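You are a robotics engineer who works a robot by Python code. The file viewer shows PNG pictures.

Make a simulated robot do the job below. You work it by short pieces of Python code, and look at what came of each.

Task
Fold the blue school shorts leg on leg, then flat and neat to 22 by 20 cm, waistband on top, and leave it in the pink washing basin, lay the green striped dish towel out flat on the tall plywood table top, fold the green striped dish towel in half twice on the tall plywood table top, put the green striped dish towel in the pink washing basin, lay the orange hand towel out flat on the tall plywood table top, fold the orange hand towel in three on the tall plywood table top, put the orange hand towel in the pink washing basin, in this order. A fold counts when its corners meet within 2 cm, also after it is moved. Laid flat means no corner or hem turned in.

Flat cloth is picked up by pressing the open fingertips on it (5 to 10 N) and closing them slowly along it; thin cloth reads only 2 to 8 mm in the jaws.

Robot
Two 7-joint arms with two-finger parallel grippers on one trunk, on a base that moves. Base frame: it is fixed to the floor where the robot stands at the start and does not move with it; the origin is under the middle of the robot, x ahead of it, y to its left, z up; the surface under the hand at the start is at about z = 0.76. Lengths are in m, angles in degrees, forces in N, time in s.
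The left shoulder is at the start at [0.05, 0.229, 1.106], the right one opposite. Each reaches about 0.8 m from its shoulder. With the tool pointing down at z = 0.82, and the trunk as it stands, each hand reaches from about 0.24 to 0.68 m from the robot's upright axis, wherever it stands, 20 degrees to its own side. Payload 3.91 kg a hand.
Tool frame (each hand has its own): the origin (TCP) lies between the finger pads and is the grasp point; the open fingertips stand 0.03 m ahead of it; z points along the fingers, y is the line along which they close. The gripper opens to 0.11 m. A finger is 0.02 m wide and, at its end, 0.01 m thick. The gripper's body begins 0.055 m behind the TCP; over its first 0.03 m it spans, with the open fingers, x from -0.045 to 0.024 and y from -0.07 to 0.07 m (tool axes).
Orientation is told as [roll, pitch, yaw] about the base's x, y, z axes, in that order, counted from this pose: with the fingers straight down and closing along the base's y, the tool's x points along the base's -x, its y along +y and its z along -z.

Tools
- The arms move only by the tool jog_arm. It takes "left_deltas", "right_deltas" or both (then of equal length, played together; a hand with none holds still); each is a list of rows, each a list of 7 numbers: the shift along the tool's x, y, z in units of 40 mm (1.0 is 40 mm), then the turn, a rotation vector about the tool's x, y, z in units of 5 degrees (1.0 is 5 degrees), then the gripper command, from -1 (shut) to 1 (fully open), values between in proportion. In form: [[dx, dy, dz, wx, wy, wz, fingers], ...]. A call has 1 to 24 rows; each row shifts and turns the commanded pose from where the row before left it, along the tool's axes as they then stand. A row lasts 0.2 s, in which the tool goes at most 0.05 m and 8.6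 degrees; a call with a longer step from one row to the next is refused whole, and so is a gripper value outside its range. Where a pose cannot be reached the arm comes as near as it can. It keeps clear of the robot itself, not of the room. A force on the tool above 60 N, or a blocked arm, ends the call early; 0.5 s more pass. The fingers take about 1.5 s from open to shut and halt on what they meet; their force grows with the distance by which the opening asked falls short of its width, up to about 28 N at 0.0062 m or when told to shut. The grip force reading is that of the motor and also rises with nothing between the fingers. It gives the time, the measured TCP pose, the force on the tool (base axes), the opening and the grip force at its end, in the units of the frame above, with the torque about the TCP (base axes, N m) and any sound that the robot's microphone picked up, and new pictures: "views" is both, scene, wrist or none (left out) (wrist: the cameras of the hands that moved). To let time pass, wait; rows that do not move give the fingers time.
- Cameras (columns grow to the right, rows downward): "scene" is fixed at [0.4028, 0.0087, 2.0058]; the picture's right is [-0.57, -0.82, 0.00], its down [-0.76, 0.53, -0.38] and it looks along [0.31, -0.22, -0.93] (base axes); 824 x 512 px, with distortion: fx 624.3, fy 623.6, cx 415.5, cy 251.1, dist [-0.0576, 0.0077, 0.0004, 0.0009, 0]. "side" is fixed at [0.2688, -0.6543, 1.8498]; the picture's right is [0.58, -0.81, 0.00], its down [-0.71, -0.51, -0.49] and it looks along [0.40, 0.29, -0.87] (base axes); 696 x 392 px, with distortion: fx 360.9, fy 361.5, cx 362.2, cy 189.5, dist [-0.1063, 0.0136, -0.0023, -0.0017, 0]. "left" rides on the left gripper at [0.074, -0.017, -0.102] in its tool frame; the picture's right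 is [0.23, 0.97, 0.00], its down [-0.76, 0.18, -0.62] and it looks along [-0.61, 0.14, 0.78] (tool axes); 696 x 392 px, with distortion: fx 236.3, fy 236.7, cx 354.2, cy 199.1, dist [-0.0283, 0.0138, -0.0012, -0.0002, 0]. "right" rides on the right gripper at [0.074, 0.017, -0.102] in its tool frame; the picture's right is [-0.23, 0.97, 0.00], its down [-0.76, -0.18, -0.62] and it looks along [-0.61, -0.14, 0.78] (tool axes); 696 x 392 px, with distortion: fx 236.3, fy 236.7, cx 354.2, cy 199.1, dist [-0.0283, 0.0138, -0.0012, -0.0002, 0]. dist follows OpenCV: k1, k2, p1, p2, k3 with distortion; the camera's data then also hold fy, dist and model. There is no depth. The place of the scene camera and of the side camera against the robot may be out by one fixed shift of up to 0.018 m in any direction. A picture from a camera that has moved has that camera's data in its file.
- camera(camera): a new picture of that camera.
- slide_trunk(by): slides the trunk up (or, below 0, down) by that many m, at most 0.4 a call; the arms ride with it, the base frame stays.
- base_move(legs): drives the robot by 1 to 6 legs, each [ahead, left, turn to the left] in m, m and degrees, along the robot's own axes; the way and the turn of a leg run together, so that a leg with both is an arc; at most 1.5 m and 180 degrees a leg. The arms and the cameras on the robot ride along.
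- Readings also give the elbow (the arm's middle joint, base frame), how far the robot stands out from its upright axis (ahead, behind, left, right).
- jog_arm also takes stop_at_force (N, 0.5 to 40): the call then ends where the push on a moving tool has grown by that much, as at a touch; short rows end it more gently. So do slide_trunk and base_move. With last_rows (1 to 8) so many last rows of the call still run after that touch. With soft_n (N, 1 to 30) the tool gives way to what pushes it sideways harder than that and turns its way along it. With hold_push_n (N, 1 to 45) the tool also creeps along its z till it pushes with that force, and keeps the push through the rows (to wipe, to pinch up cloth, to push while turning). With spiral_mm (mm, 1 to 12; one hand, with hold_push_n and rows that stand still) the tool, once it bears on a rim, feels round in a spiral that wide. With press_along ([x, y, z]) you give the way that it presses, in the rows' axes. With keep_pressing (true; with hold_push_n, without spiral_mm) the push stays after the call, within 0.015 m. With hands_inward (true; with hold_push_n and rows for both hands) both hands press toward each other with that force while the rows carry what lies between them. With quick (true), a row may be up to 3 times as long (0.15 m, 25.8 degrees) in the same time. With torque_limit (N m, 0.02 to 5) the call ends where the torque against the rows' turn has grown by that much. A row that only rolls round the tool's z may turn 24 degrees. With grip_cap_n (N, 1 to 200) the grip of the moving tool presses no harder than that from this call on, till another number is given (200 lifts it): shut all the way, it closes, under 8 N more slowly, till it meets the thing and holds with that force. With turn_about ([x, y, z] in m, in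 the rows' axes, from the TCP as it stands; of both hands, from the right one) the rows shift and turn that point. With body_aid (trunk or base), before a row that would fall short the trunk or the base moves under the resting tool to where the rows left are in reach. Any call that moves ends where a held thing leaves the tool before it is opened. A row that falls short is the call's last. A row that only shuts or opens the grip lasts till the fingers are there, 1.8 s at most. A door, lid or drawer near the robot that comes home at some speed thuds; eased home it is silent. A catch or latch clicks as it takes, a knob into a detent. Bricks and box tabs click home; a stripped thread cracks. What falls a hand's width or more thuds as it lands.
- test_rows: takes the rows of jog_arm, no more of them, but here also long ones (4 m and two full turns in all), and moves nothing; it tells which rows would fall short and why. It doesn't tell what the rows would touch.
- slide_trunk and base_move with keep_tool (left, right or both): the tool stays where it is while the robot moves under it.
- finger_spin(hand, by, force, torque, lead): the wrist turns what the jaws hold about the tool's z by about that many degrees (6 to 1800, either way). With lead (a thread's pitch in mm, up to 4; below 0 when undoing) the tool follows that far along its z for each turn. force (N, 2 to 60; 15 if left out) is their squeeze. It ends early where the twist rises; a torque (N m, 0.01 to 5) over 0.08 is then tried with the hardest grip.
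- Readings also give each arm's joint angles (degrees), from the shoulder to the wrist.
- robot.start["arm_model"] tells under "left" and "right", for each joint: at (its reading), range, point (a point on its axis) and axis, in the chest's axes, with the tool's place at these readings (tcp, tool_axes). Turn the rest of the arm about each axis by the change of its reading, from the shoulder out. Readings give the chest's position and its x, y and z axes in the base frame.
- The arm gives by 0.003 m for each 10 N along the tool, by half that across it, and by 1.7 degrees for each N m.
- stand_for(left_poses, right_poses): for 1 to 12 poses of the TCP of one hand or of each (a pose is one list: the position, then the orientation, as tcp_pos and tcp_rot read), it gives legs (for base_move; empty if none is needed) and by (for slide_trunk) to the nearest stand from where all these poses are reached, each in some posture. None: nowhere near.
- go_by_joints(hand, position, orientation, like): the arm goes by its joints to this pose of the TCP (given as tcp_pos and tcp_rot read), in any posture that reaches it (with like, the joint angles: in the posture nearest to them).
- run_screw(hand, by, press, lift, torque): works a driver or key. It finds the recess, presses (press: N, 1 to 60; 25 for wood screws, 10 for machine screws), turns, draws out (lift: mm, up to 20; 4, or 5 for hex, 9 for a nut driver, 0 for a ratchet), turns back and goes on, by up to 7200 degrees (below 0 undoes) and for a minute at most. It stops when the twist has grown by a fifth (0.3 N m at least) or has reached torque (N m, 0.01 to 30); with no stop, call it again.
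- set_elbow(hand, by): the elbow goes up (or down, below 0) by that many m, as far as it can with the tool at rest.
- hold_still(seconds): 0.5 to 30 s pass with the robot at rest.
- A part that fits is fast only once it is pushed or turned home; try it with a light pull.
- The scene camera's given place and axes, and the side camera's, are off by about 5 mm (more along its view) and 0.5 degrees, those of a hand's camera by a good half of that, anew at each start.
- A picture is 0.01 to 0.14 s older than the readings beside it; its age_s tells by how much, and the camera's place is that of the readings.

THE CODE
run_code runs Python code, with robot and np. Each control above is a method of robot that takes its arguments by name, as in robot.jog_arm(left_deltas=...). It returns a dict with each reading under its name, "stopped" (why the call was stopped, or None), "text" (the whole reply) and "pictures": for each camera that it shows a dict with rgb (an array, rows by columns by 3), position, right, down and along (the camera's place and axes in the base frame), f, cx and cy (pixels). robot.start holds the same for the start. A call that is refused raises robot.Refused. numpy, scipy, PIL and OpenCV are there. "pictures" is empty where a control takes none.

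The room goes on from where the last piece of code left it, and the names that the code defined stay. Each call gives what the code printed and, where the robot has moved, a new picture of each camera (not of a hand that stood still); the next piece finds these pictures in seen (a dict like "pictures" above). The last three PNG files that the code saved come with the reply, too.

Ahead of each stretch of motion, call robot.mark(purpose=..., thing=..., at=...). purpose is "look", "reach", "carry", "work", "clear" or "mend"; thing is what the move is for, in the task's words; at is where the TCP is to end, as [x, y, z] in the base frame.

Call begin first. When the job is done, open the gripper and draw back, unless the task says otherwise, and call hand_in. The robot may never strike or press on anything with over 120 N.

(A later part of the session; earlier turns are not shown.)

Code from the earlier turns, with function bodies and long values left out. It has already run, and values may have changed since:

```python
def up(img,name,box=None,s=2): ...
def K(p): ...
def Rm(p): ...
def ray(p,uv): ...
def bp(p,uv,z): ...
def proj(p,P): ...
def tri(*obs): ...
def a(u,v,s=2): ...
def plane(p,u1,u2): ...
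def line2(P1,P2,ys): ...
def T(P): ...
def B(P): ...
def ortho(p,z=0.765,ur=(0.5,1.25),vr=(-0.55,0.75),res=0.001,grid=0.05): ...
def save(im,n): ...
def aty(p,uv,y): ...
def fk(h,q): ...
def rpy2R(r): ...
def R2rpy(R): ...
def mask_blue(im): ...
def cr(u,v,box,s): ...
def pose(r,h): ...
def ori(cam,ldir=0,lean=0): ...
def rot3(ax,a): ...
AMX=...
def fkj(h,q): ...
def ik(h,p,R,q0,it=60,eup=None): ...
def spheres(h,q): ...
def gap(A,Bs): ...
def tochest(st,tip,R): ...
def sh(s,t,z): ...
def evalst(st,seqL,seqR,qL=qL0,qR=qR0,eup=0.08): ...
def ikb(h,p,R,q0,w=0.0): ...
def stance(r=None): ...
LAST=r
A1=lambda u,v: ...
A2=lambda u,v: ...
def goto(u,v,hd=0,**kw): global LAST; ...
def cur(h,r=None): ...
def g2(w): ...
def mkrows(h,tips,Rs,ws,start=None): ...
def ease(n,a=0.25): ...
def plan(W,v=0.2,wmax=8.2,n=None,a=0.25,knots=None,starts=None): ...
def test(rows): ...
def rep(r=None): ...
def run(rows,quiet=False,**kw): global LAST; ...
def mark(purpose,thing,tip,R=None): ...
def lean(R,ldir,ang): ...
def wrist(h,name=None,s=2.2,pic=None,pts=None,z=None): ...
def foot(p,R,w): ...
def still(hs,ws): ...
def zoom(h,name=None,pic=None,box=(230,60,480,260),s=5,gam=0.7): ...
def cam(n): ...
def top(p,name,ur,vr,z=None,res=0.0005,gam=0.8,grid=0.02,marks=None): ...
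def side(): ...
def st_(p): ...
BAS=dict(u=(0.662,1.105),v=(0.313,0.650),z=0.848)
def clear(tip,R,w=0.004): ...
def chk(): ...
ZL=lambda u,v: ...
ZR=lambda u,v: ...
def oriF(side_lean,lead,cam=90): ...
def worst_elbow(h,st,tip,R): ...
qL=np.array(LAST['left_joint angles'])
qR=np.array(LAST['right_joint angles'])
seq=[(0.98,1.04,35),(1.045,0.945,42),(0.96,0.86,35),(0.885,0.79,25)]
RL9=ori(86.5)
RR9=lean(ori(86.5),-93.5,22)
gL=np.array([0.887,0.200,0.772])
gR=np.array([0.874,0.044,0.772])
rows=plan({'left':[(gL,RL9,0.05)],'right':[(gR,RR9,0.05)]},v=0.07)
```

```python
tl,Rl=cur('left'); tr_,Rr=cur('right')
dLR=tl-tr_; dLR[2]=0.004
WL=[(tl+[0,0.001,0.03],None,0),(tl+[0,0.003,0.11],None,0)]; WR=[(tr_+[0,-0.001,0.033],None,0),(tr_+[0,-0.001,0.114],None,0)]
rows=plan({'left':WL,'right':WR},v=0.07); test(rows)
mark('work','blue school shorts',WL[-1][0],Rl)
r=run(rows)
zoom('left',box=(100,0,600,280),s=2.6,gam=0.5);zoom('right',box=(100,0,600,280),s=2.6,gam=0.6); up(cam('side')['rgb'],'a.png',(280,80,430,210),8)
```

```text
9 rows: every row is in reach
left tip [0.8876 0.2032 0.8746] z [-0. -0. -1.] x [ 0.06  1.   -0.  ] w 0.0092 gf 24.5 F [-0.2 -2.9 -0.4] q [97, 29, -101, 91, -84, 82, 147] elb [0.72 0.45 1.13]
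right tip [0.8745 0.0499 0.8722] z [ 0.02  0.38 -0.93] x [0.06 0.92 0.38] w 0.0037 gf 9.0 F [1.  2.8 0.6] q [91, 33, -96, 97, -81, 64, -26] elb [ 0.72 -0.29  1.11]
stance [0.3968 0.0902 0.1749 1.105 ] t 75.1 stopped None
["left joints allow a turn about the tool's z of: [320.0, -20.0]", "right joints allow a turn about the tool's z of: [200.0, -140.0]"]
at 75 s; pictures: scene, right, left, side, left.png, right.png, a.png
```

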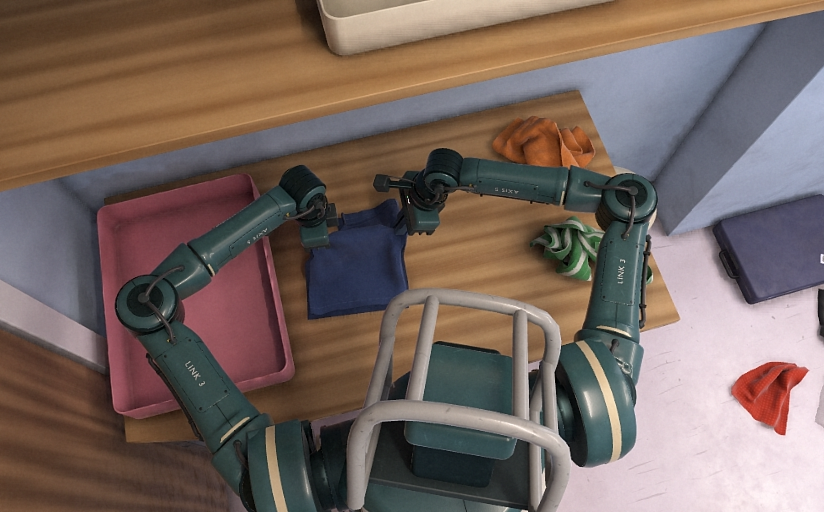

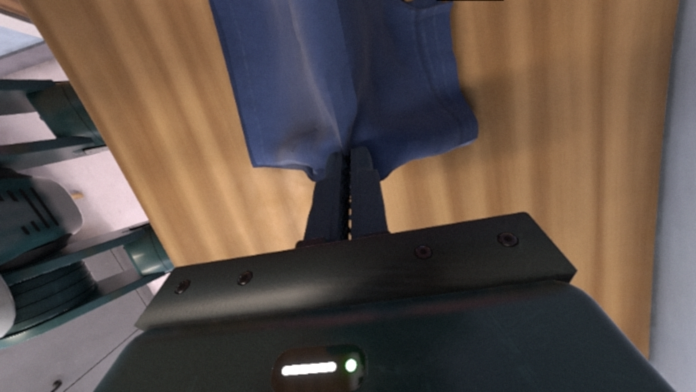

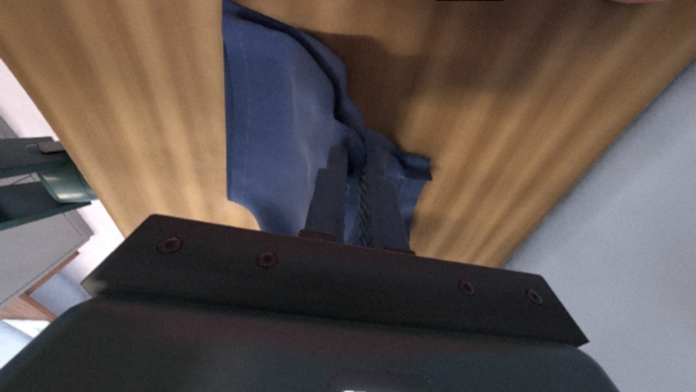

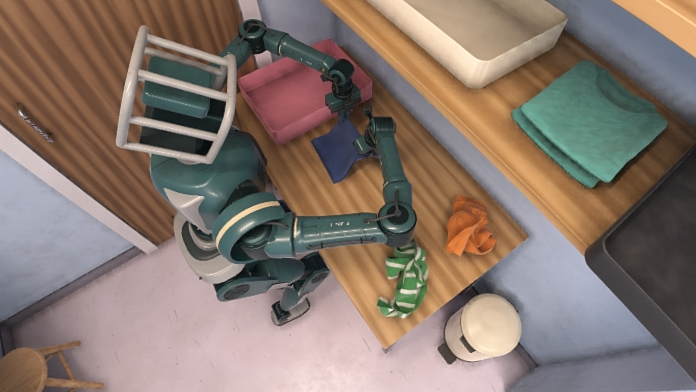

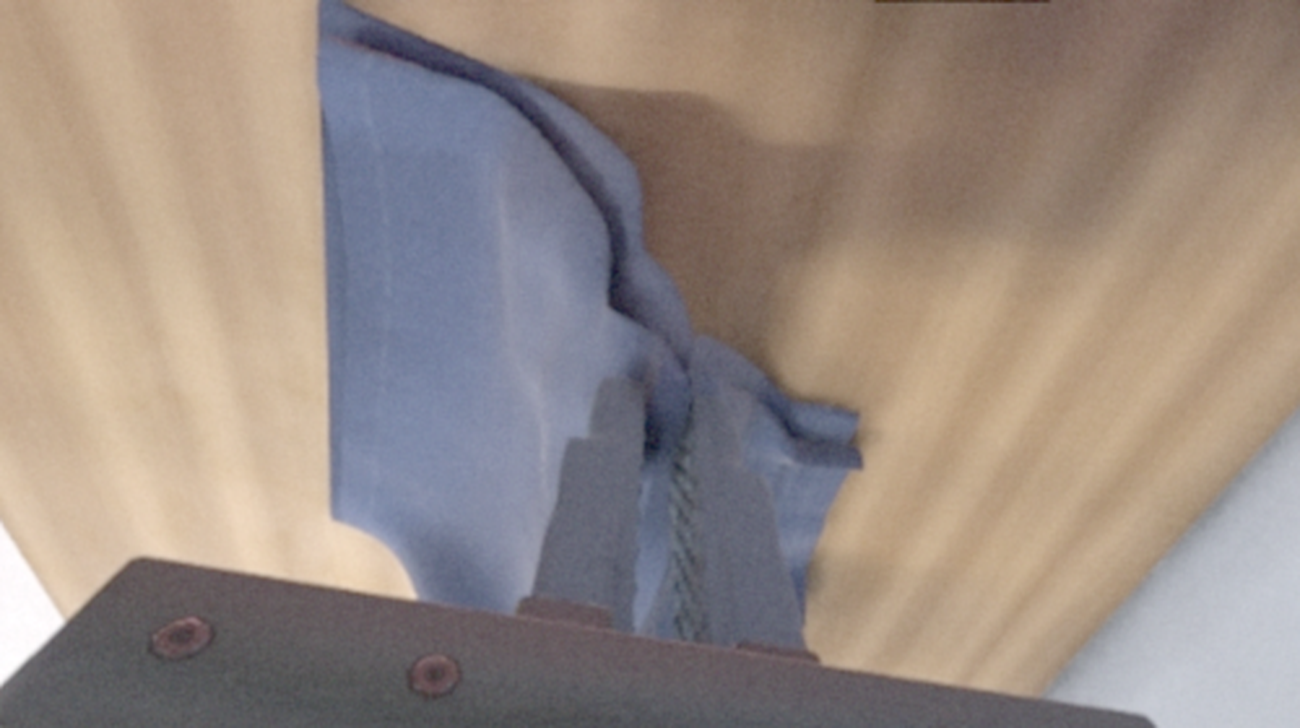

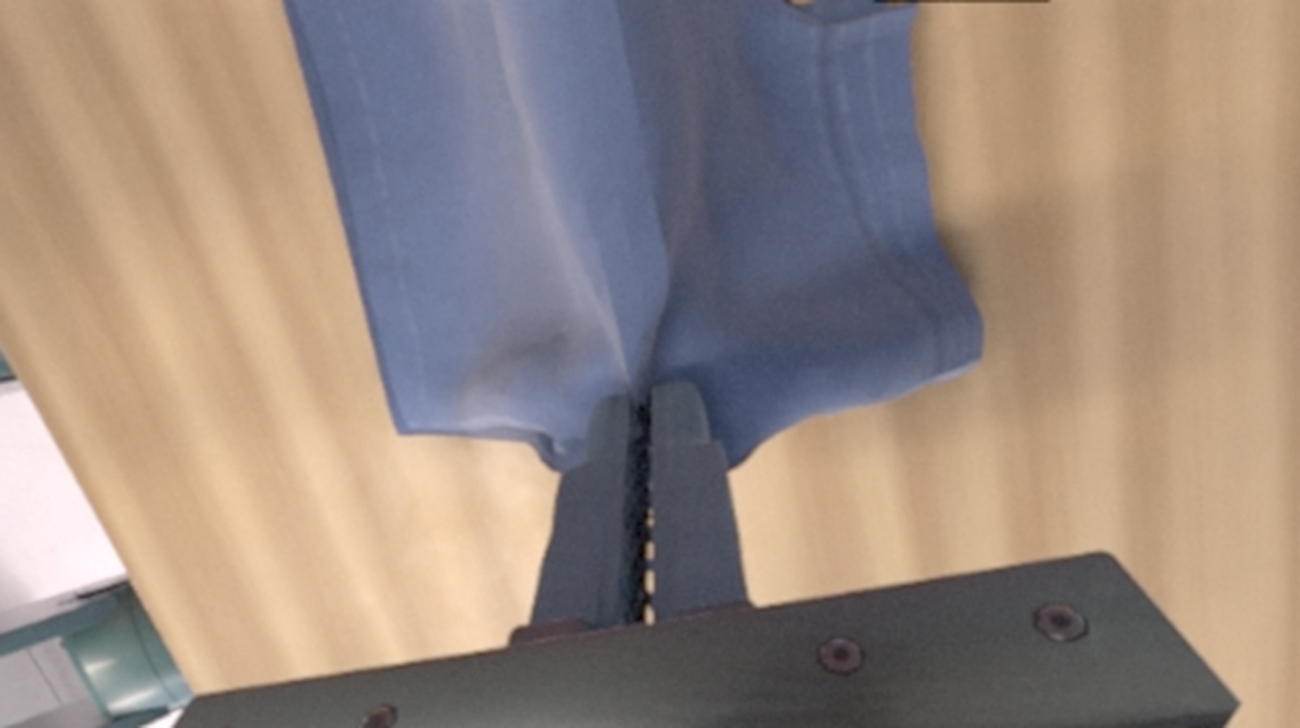

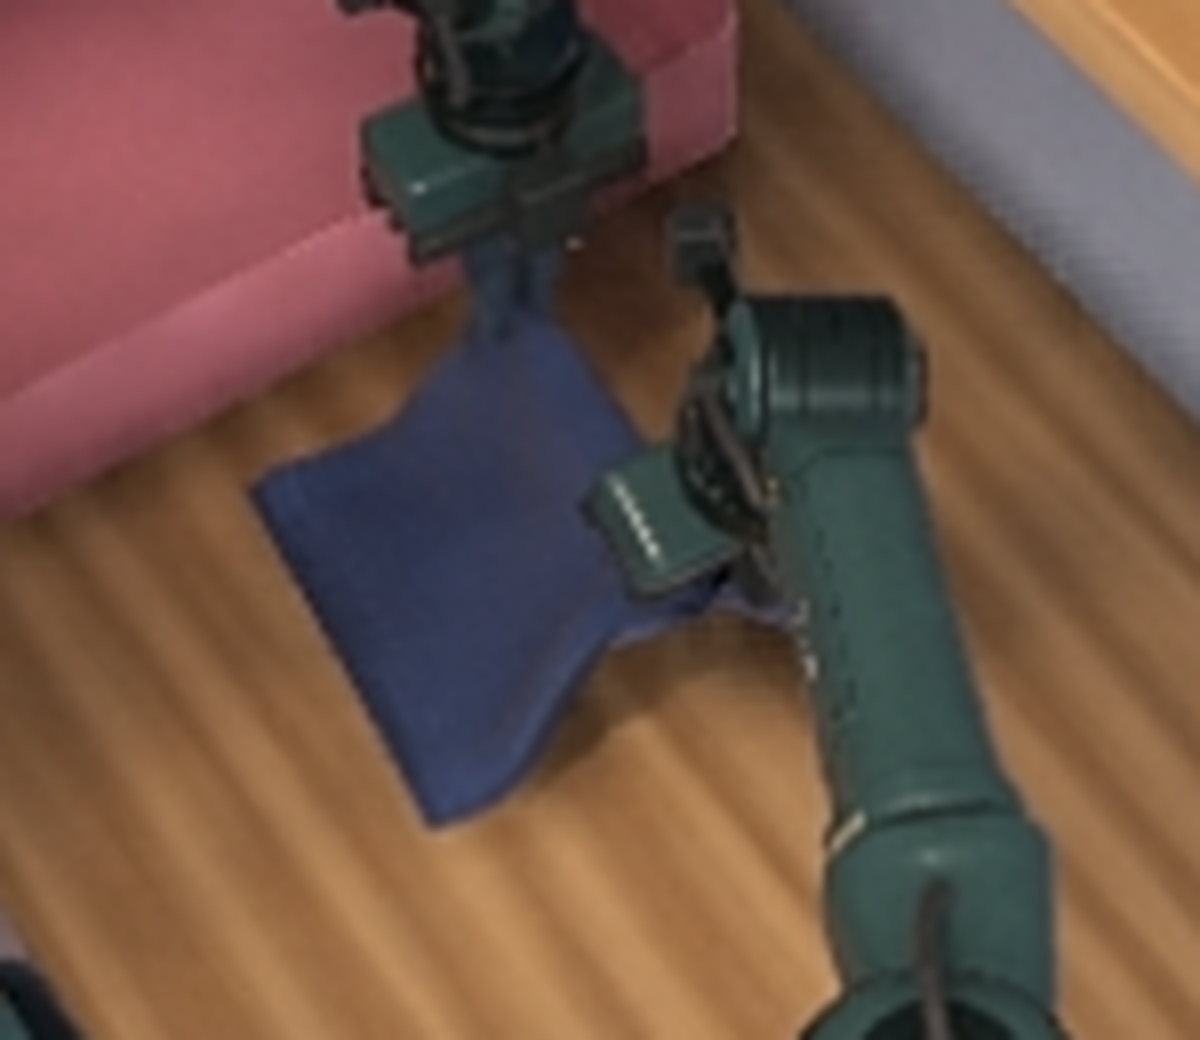

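```python
tl,Rl=cur('left'); tr_,Rr=cur('right')
rows=plan({'left':[(tl+[0,-0.003,0.0],None,0)],'right':[(tr_+[0,0.003,0.0],None,0)]},n=4,a=0)
r=run(rows,grip_cap_n=28)
zoom('right',box=(260,80,440,240),s=6,gam=0.5)
```

```text
left tip [0.8873 0.2011 0.8742] z [-0.  0. -1.] x [0.06 1.   0.  ] w 0.0092 gf 24.3 F [-0.1 -0.4 -0.3] q [97, 28, -102, 91, -84, 82, 148] elb [0.73 0.45 1.14]
right tip [0.8749 0.052  0.872 ] z [ 0.02  0.38 -0.93] x [0.06 0.92 0.38] w 0.0037 gf 9.0 F [0.8 0.2 0.3] q [91, 33, -96, 96, -81, 64, -26] elb [ 0.72 -0.29  1.11]
stance [0.3968 0.0902 0.1749 1.105 ] t 76.2 stopped None
["left joints allow a turn about the tool's z of: [320.0, -20.0]", "right joints allow a turn about the tool's z of: [200.0, -140.0]"]
at 76 s; pictures: scene, side, right.png
```

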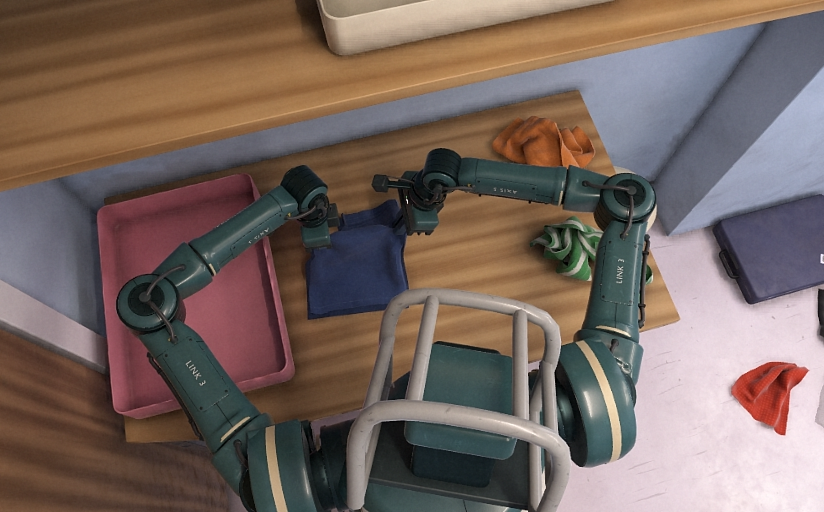

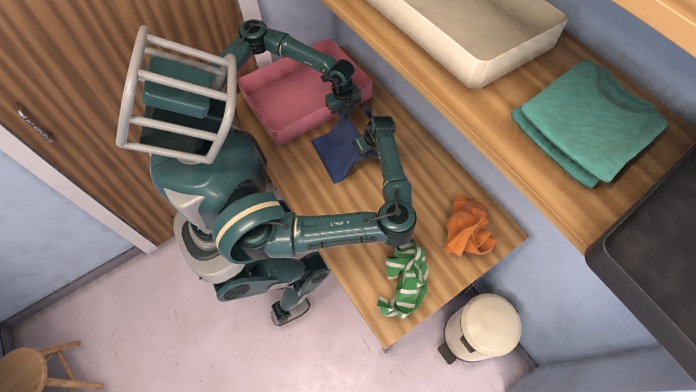

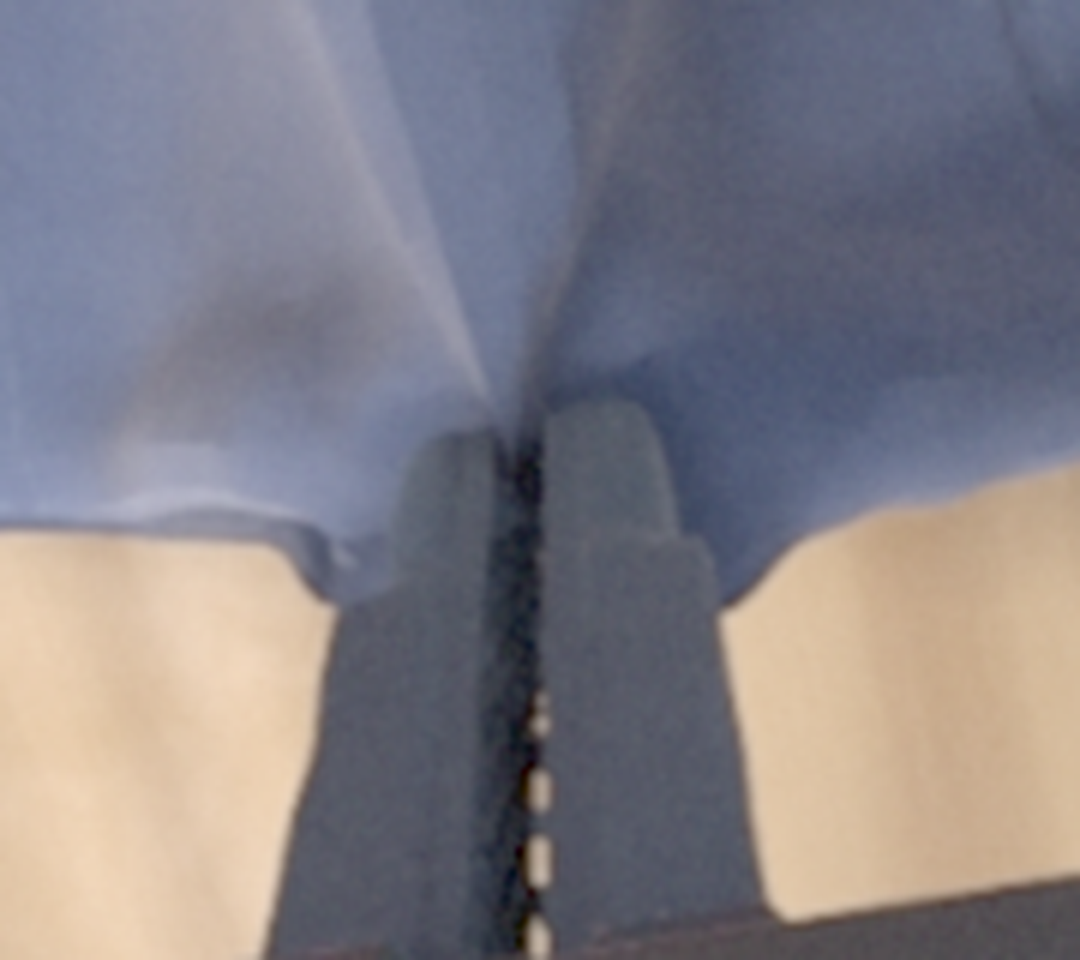

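```python
tl,Rl=cur('left'); tr_,Rr=cur('right'); HL0=(tl-tr_).copy(); RL0,RR0=Rl,Rr
hd0=np.degrees(np.arctan2(HL0[1],HL0[0])); print(HL0,np.linalg.norm(HL0),hd0)
def pair(mid,yaw=0,lead=0,g=0.0,base=None):
    """both hands as one rigid bar: turn by yaw about the vertical, lean about the bar"""
    H,Ra,Rb=base or (HL0,RL0,RR0)
    Rz=rot3([0,0,1],np.radians(yaw)); d=Rz@H; ax=d*[1,1,0]; ax/=np.linalg.norm(ax); Q=rot3(ax,-np.radians(lead))@Rz
    return (np.array(mid)+d/2,Q@Ra,g),(np.array(mid)-d/2,Q@Rb,g)
def bar(L,**kw):
    P=[pair(*x) for x in L]; return plan({'left':[p[0] for p in P],'right':[p[1] for p in P]},**kw)
mid=(tl+tr_)/2
rows=bar([(mid+[0,0,0.08],0,8),(np.array([mid[0]+.01,mid[1],1.045]),0,28)],v=0.08); test(rows); chk()
print(plan.tr['left'][1][-1][:,2])
r=run(rows)
up(cam('side')['rgb'],'a.png',(280,60,430,210),7)
```

```text
[0.0123 0.1491 0.0022] 0.1496527276691775 85.26589344720738
12 rows: every row is in reach
left body over table 0.204 to basin 0.106 top 1.297
right body over table 0.179 to basin 0.253 top 1.283
[ 0.4649 -0.0368 -0.8846]
left tip [0.8969 0.2003 1.0464] z [ 0.47 -0.04 -0.88] x [ 0.06  1.   -0.01] w 0.0088 gf 22.9 F [-0.7  1.3 -0.4] q [115, 36, -94, 108, -94, 83, 159] elb [0.68 0.49 1.21]
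right tip [0.8839 0.0534 1.0444] z [ 0.46  0.34 -0.82] x [-0.12  0.94  0.32] w 0.0037 gf 8.9 F [ 0.4 -0.5  2.5] q [110, 36, -91, 112, -94, 68, -12] elb [ 0.69 -0.31  1.2 ]
stance [0.3967 0.0902 0.1749 1.1047] t 78.9 stopped None
["left joints allow a turn about the tool's z of: [330.0, -10.0]", "right joints allow a turn about the tool's z of: [180.0, -160.0]"]
at 80 s; pictures: scene, right, left, side, a.png
```

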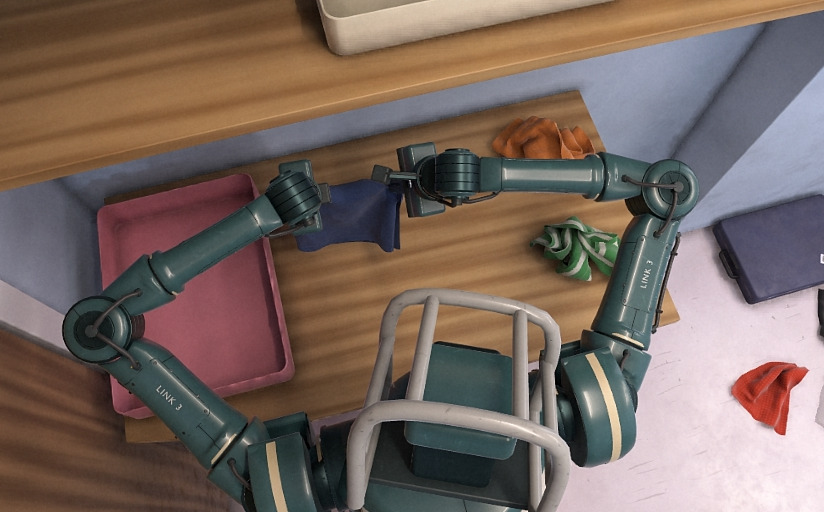

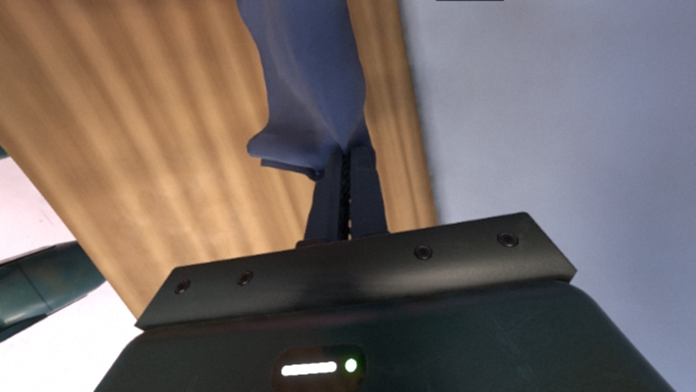

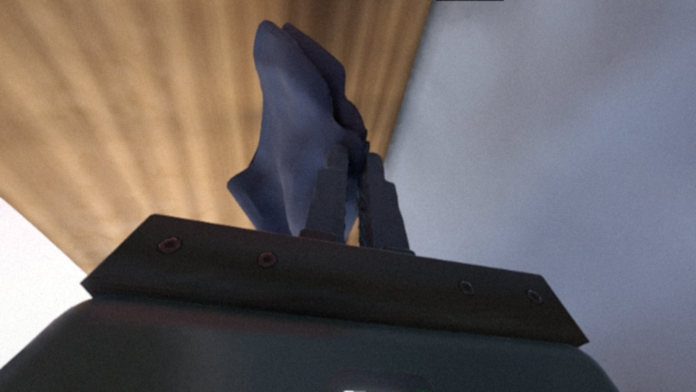

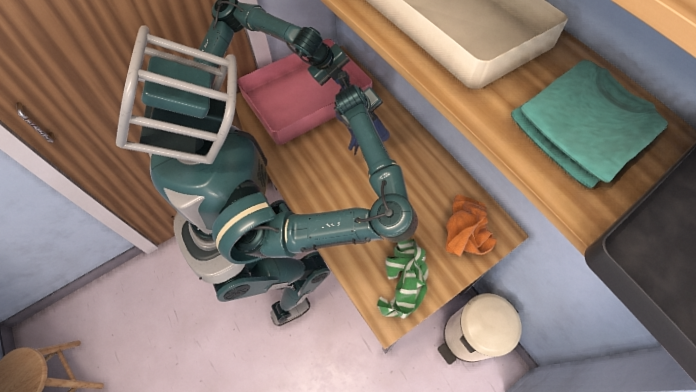

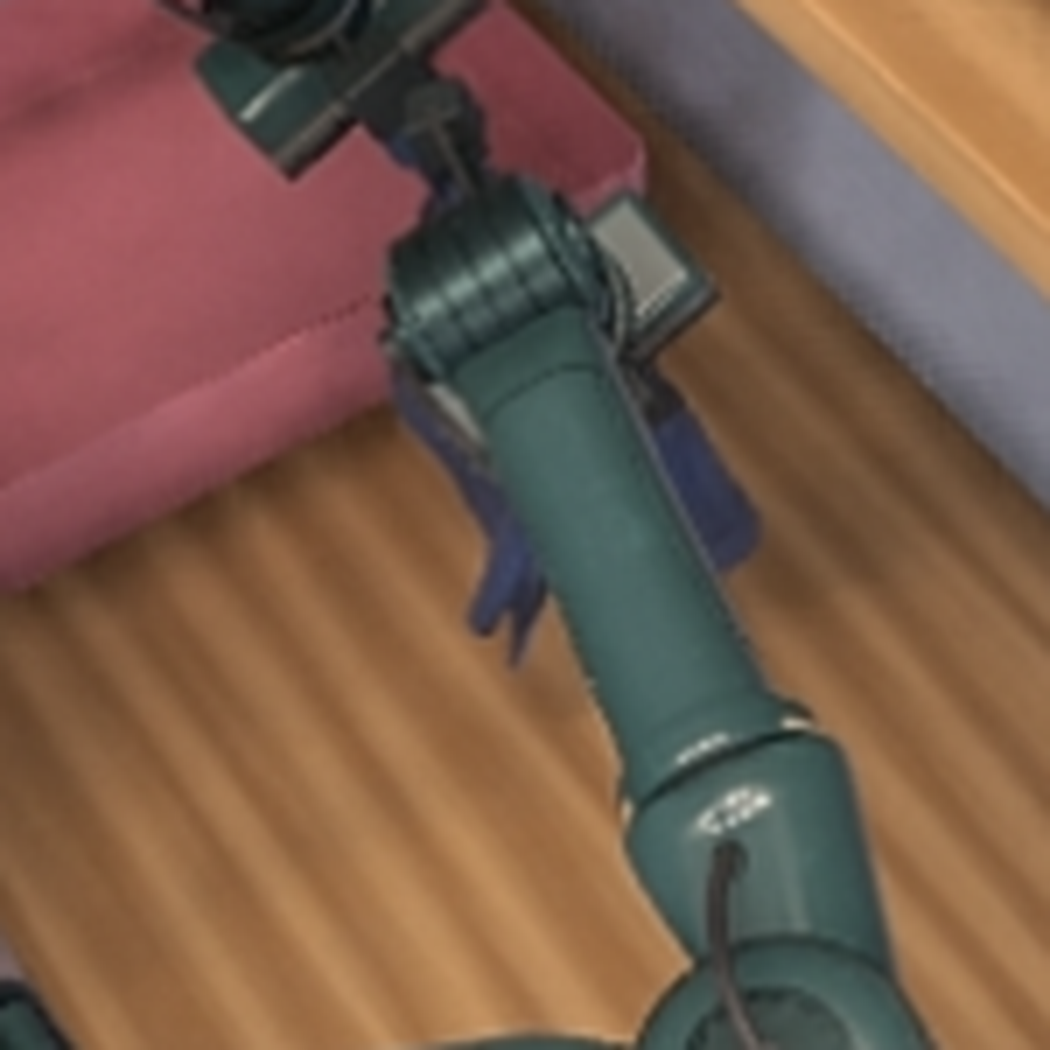

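```python
P2=dict(seen)
zoom('left',pic=seen['left'],box=(200,0,420,250),s=4.5,gam=0.5);zoom('right',pic=seen['right'],box=(200,0,420,220),s=4.5,gam=0.5)
up((255*(seen['scene']['rgb']/255.)**0.6).astype(np.uint8),'a.png',(280,160,430,270),8)
```

```text
at 80 s; pictures: left.png, right.png, a.png
```

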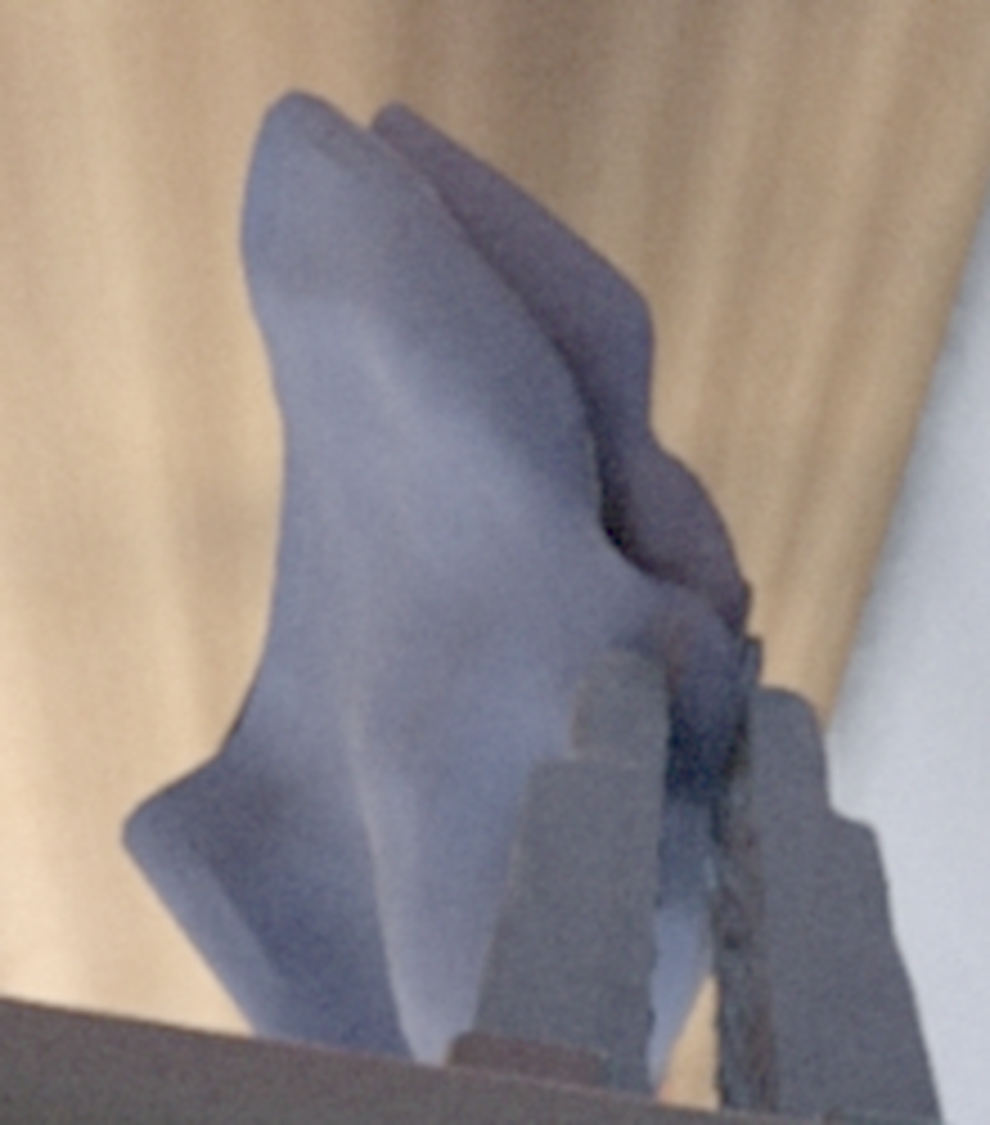

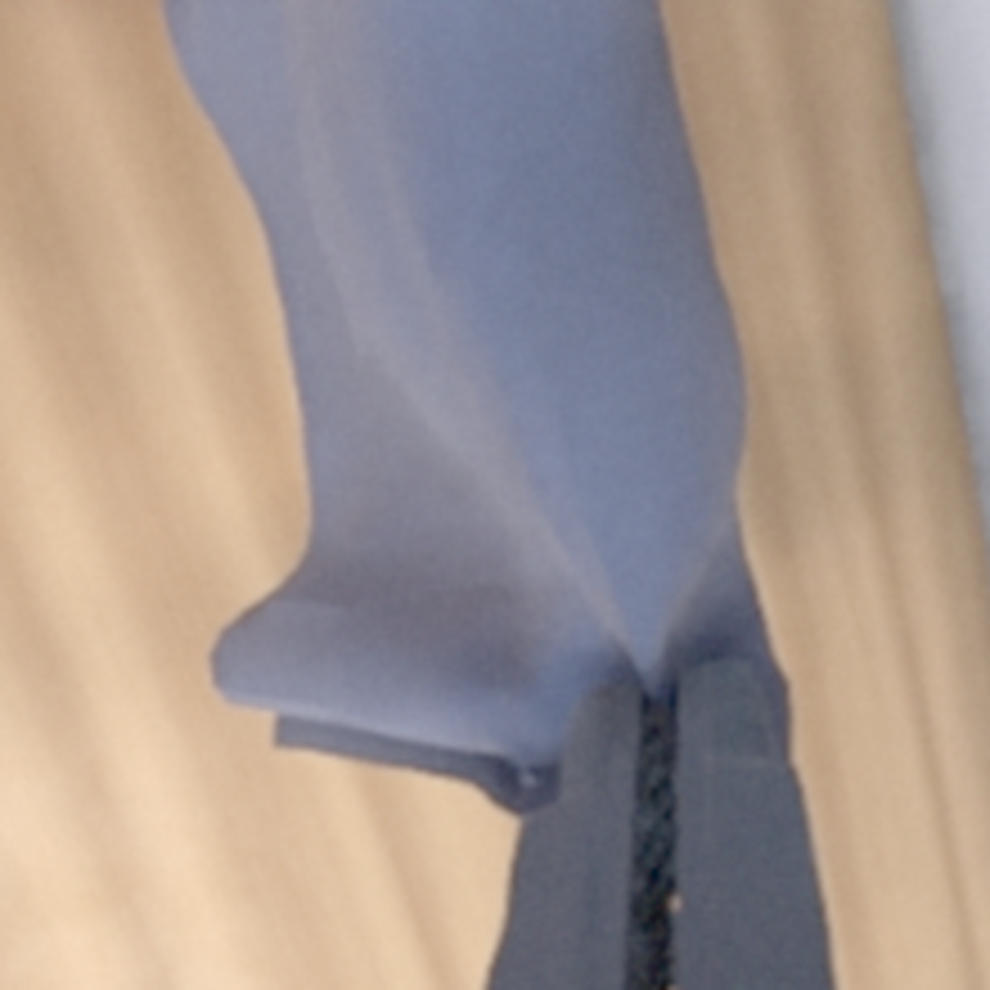

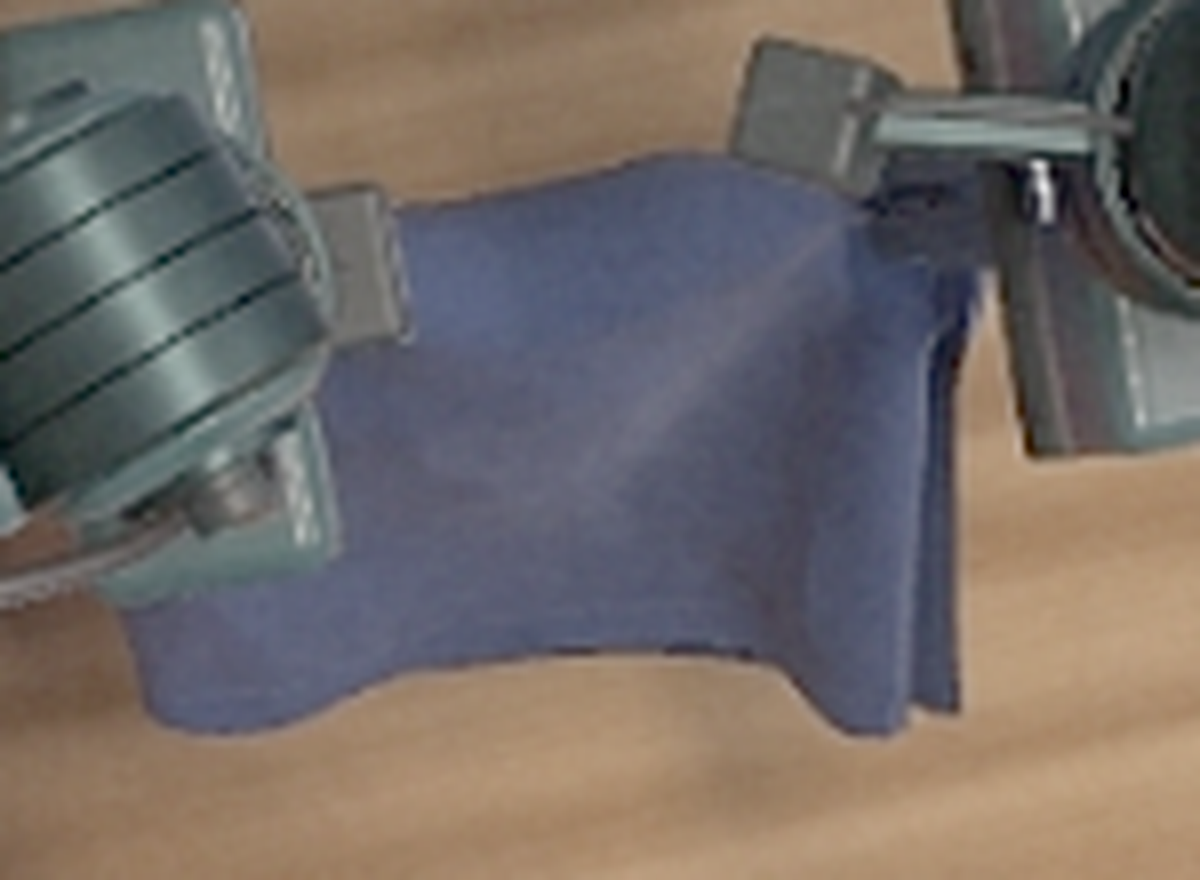

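```python
rows=bar([(np.array([1.03,0.14,1.045]),-17,34)],v=0.10,wmax=5); test(rows); chk()
mark('carry','blue school shorts',[1.0,0.55,1.045],plan.tr['left'][1][-1])
r=run(rows)
def elbow_after(u,v,hd,h='left'):
    st=stance()[0]; e=T(LAST[h+'_elbow'])-[st[0],st[1],0]; return rot3([0,0,1],np.radians(hd-st[2]))@e+[u,v,0]
print(elbow_after(0.39,0.125,24))
```

```text
9 rows: every row is in reach
left body over table 0.318 to basin 0.213 top 1.297
right body over table 0.297 to basin 0.301 top 1.282
left tip [1.0574 0.21   1.0457] z [ 0.52 -0.2  -0.83] x [ 0.34  0.94 -0.01] w 0.0088 gf 22.7 F [-1.5 -0.2 -0.4] q [105, 28, -92, 72, -92, 68, 116] elb [0.72 0.45 1.18]
right tip [1.0021 0.0708 1.0428] z [ 0.61  0.16 -0.77] x [0.13 0.94 0.3 ] w 0.0037 gf 8.9 F [0.2 0.8 2.6] q [109, 21, -96, 88, -104, 68, -4] elb [ 0.73 -0.23  1.2 ]
stance [0.3968 0.0902 0.1749 1.1046] t 85.1 stopped None
["left joints allow a turn about the tool's z of: [280.0, -50.0]", "right joints allow a turn about the tool's z of: [180.0, -170.0]"]
[0.5411 0.5824 1.1787]
at 85 s; pictures: scene, right, left, side
```

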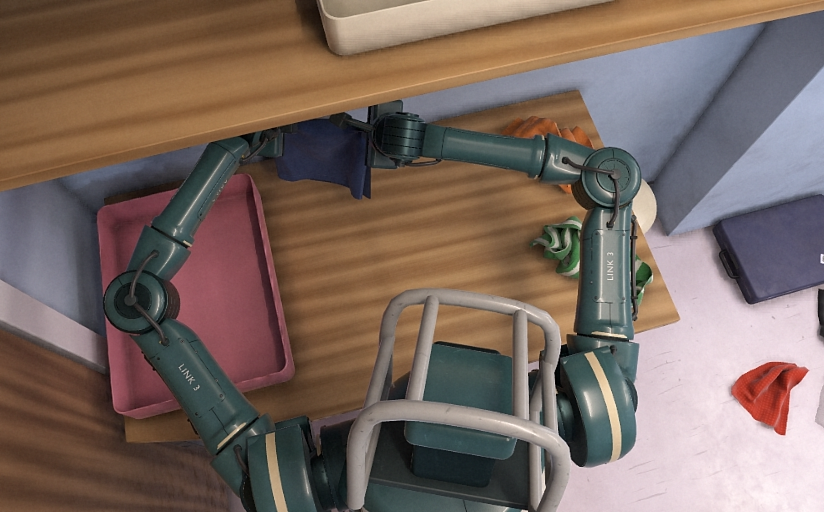

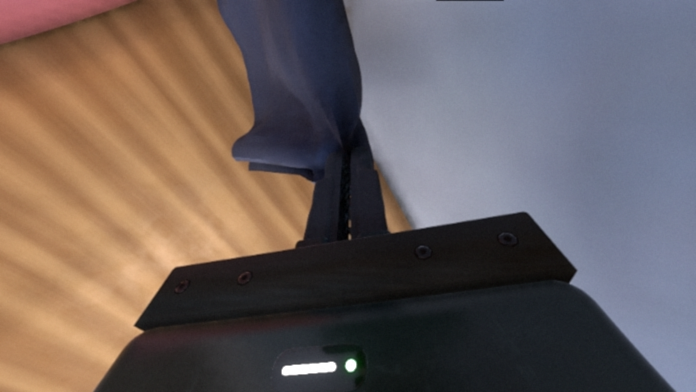

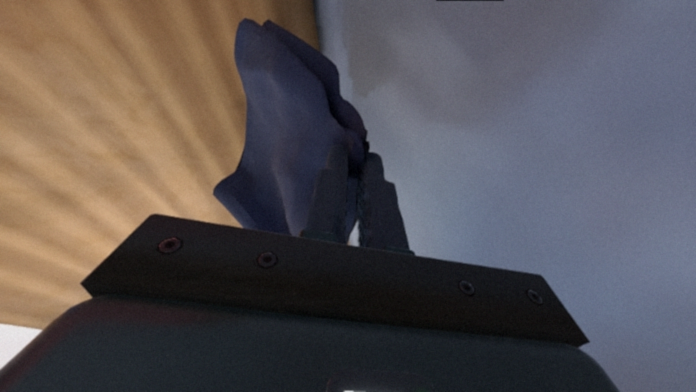

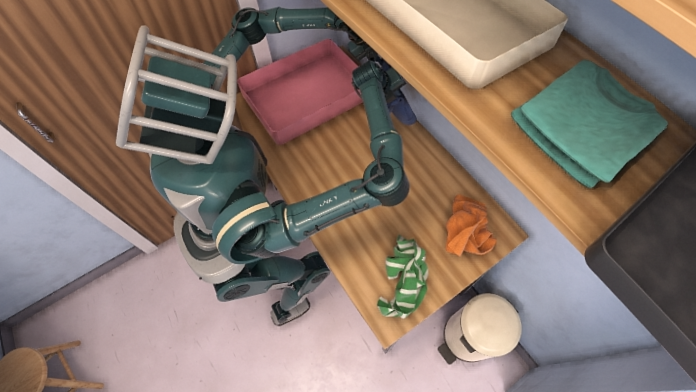

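```python
r=goto(0.39,0.122,24); rep()
```

```text
base [0.    0.033] 23.8 -> [ 0.3905  0.1222 23.7933  1.1046] None
left tip [0.9484 0.4963 1.0451] z [ 0.55  0.02 -0.83] x [-0.06  1.   -0.01] w 0.0088 gf 22.9 F [-1.4  0.3 -0.3] q [105, 28, -92, 72, -92, 68, 116] elb [0.54 0.58 1.18]
right tip [0.9536 0.3467 1.0433] z [ 0.5   0.39 -0.77] x [-0.26  0.92  0.3 ] w 0.0037 gf 8.4 F [0.1 0.  2.9] q [109, 21, -96, 88, -104, 68, -4] elb [ 0.82 -0.04  1.2 ]
stance [ 0.3905  0.1222 23.7933  1.1046] t 89.1 stopped None
at 90 s; pictures: scene, right, left, side
```

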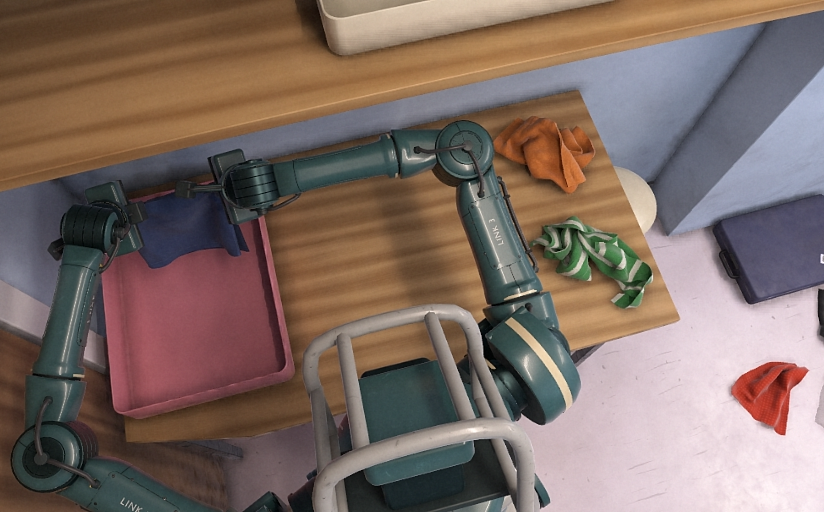

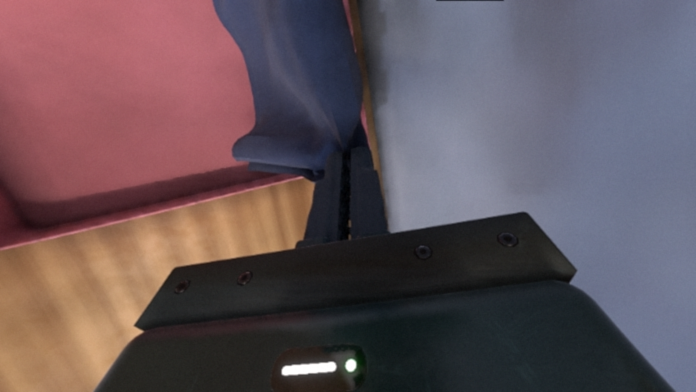

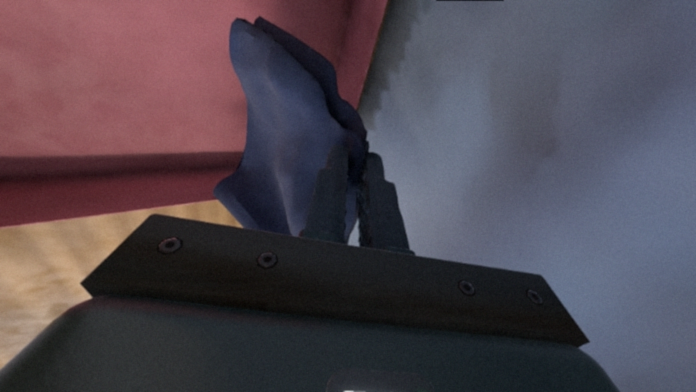

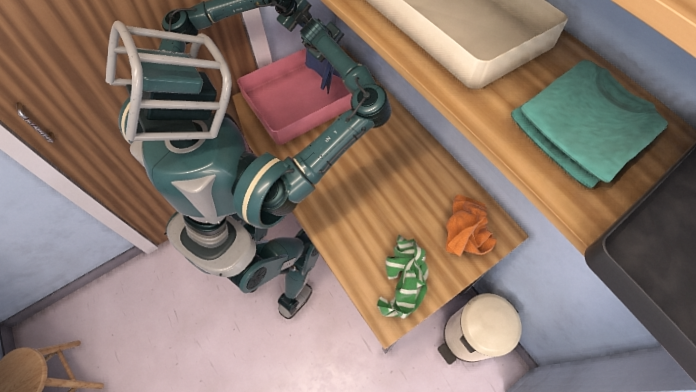

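```python
YW=4.7
L1=[(np.array([1.0,0.482,1.03]),YW,39),(np.array([1.048,0.487,0.965]),YW,45),(np.array([1.042,0.487,0.94]),YW,44),(np.array([1.0,0.487,0.925]),YW,40)]
L2=[(np.array([0.95,0.487,0.905]),YW,35),(np.array([0.905,0.487,0.86]),YW,30),(np.array([0.875,0.487,0.805]),YW,25)]
rows=bar(L1+L2,v=0.09); test(rows); chk()
for x in L1+L2: print(np.round(worst_elbow('left',stance()[0],*pair(*x)[0][:2]),3))
```

```text
29 rows: every row is in reach
left body over table 0.094 to basin 0.05 top 1.286
right body over table 0.071 to basin 0.011 top 1.271
[0.566 0.564]
[0.588 0.537]
[0.585 0.542]
[0.556 0.576]
[0.525 0.603]
[0.501 0.618]
[0.496 0.621]
at 94 s; pictures: scene, side
```

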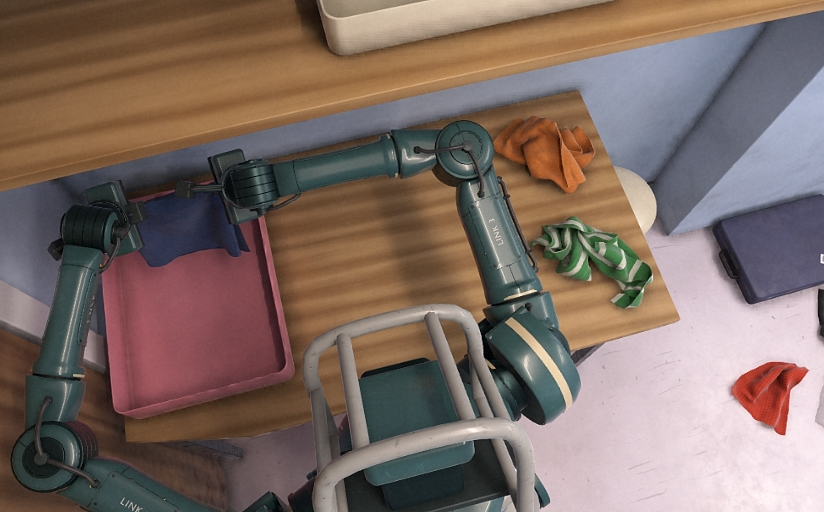

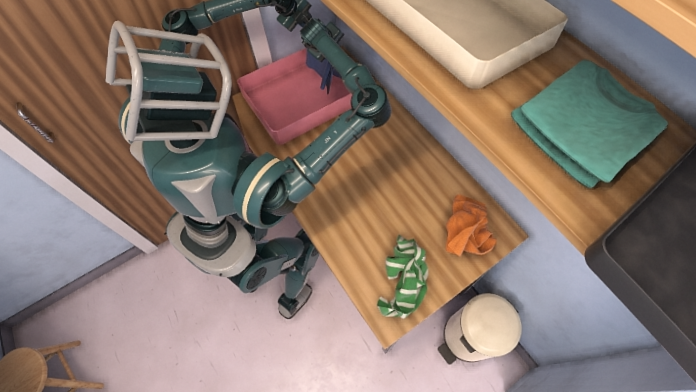

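```python
L1=[(np.array([1.0,0.482,1.03]),YW,39),(np.array([1.053,0.487,0.965]),YW,46),(np.array([1.046,0.487,0.942]),YW,45),(np.array([1.0,0.487,0.925]),YW,40)]
rows=bar(L1,v=0.08); 
mark('carry','blue school shorts',[0.875,0.562,0.805],plan.tr['left'][1][-1])
r=run(rows)
zoom('left',box=(150,0,450,250),s=4,gam=0.45);zoom('right',box=(150,0,450,250),s=4,gam=0.45)
up((255*(cam('scene')['rgb']/255.)**0.6).astype(np.uint8),'a.png',(80,160,290,300),6)
```

```text
left tip [1.0004 0.5617 0.926 ] z [ 0.64 -0.   -0.77] x [-0.02  1.   -0.02] w 0.0088 gf 22.5 F [-1.3  1.   0.2] q [90, 26, -91, 56, -94, 49, 100] elb [0.56 0.57 1.1 ]
right tip [0.9993 0.4124 0.9234] z [ 0.59  0.38 -0.72] x [-0.26  0.93  0.27] w 0.0037 gf 8.5 F [-0.1 -0.5  3.1] q [96, 8, -104, 70, -121, 56, 1] elb [0.82 0.04 1.13]
stance [ 0.3906  0.1221 23.8105  1.1046] t 97.8 stopped None
["left joints allow a turn about the tool's z of: [270.0, -70.0]", "right joints allow a turn about the tool's z of: [200.0, -180.0]"]
at 99 s; pictures: scene, right, left, side, left.png, right.png, a.png
```

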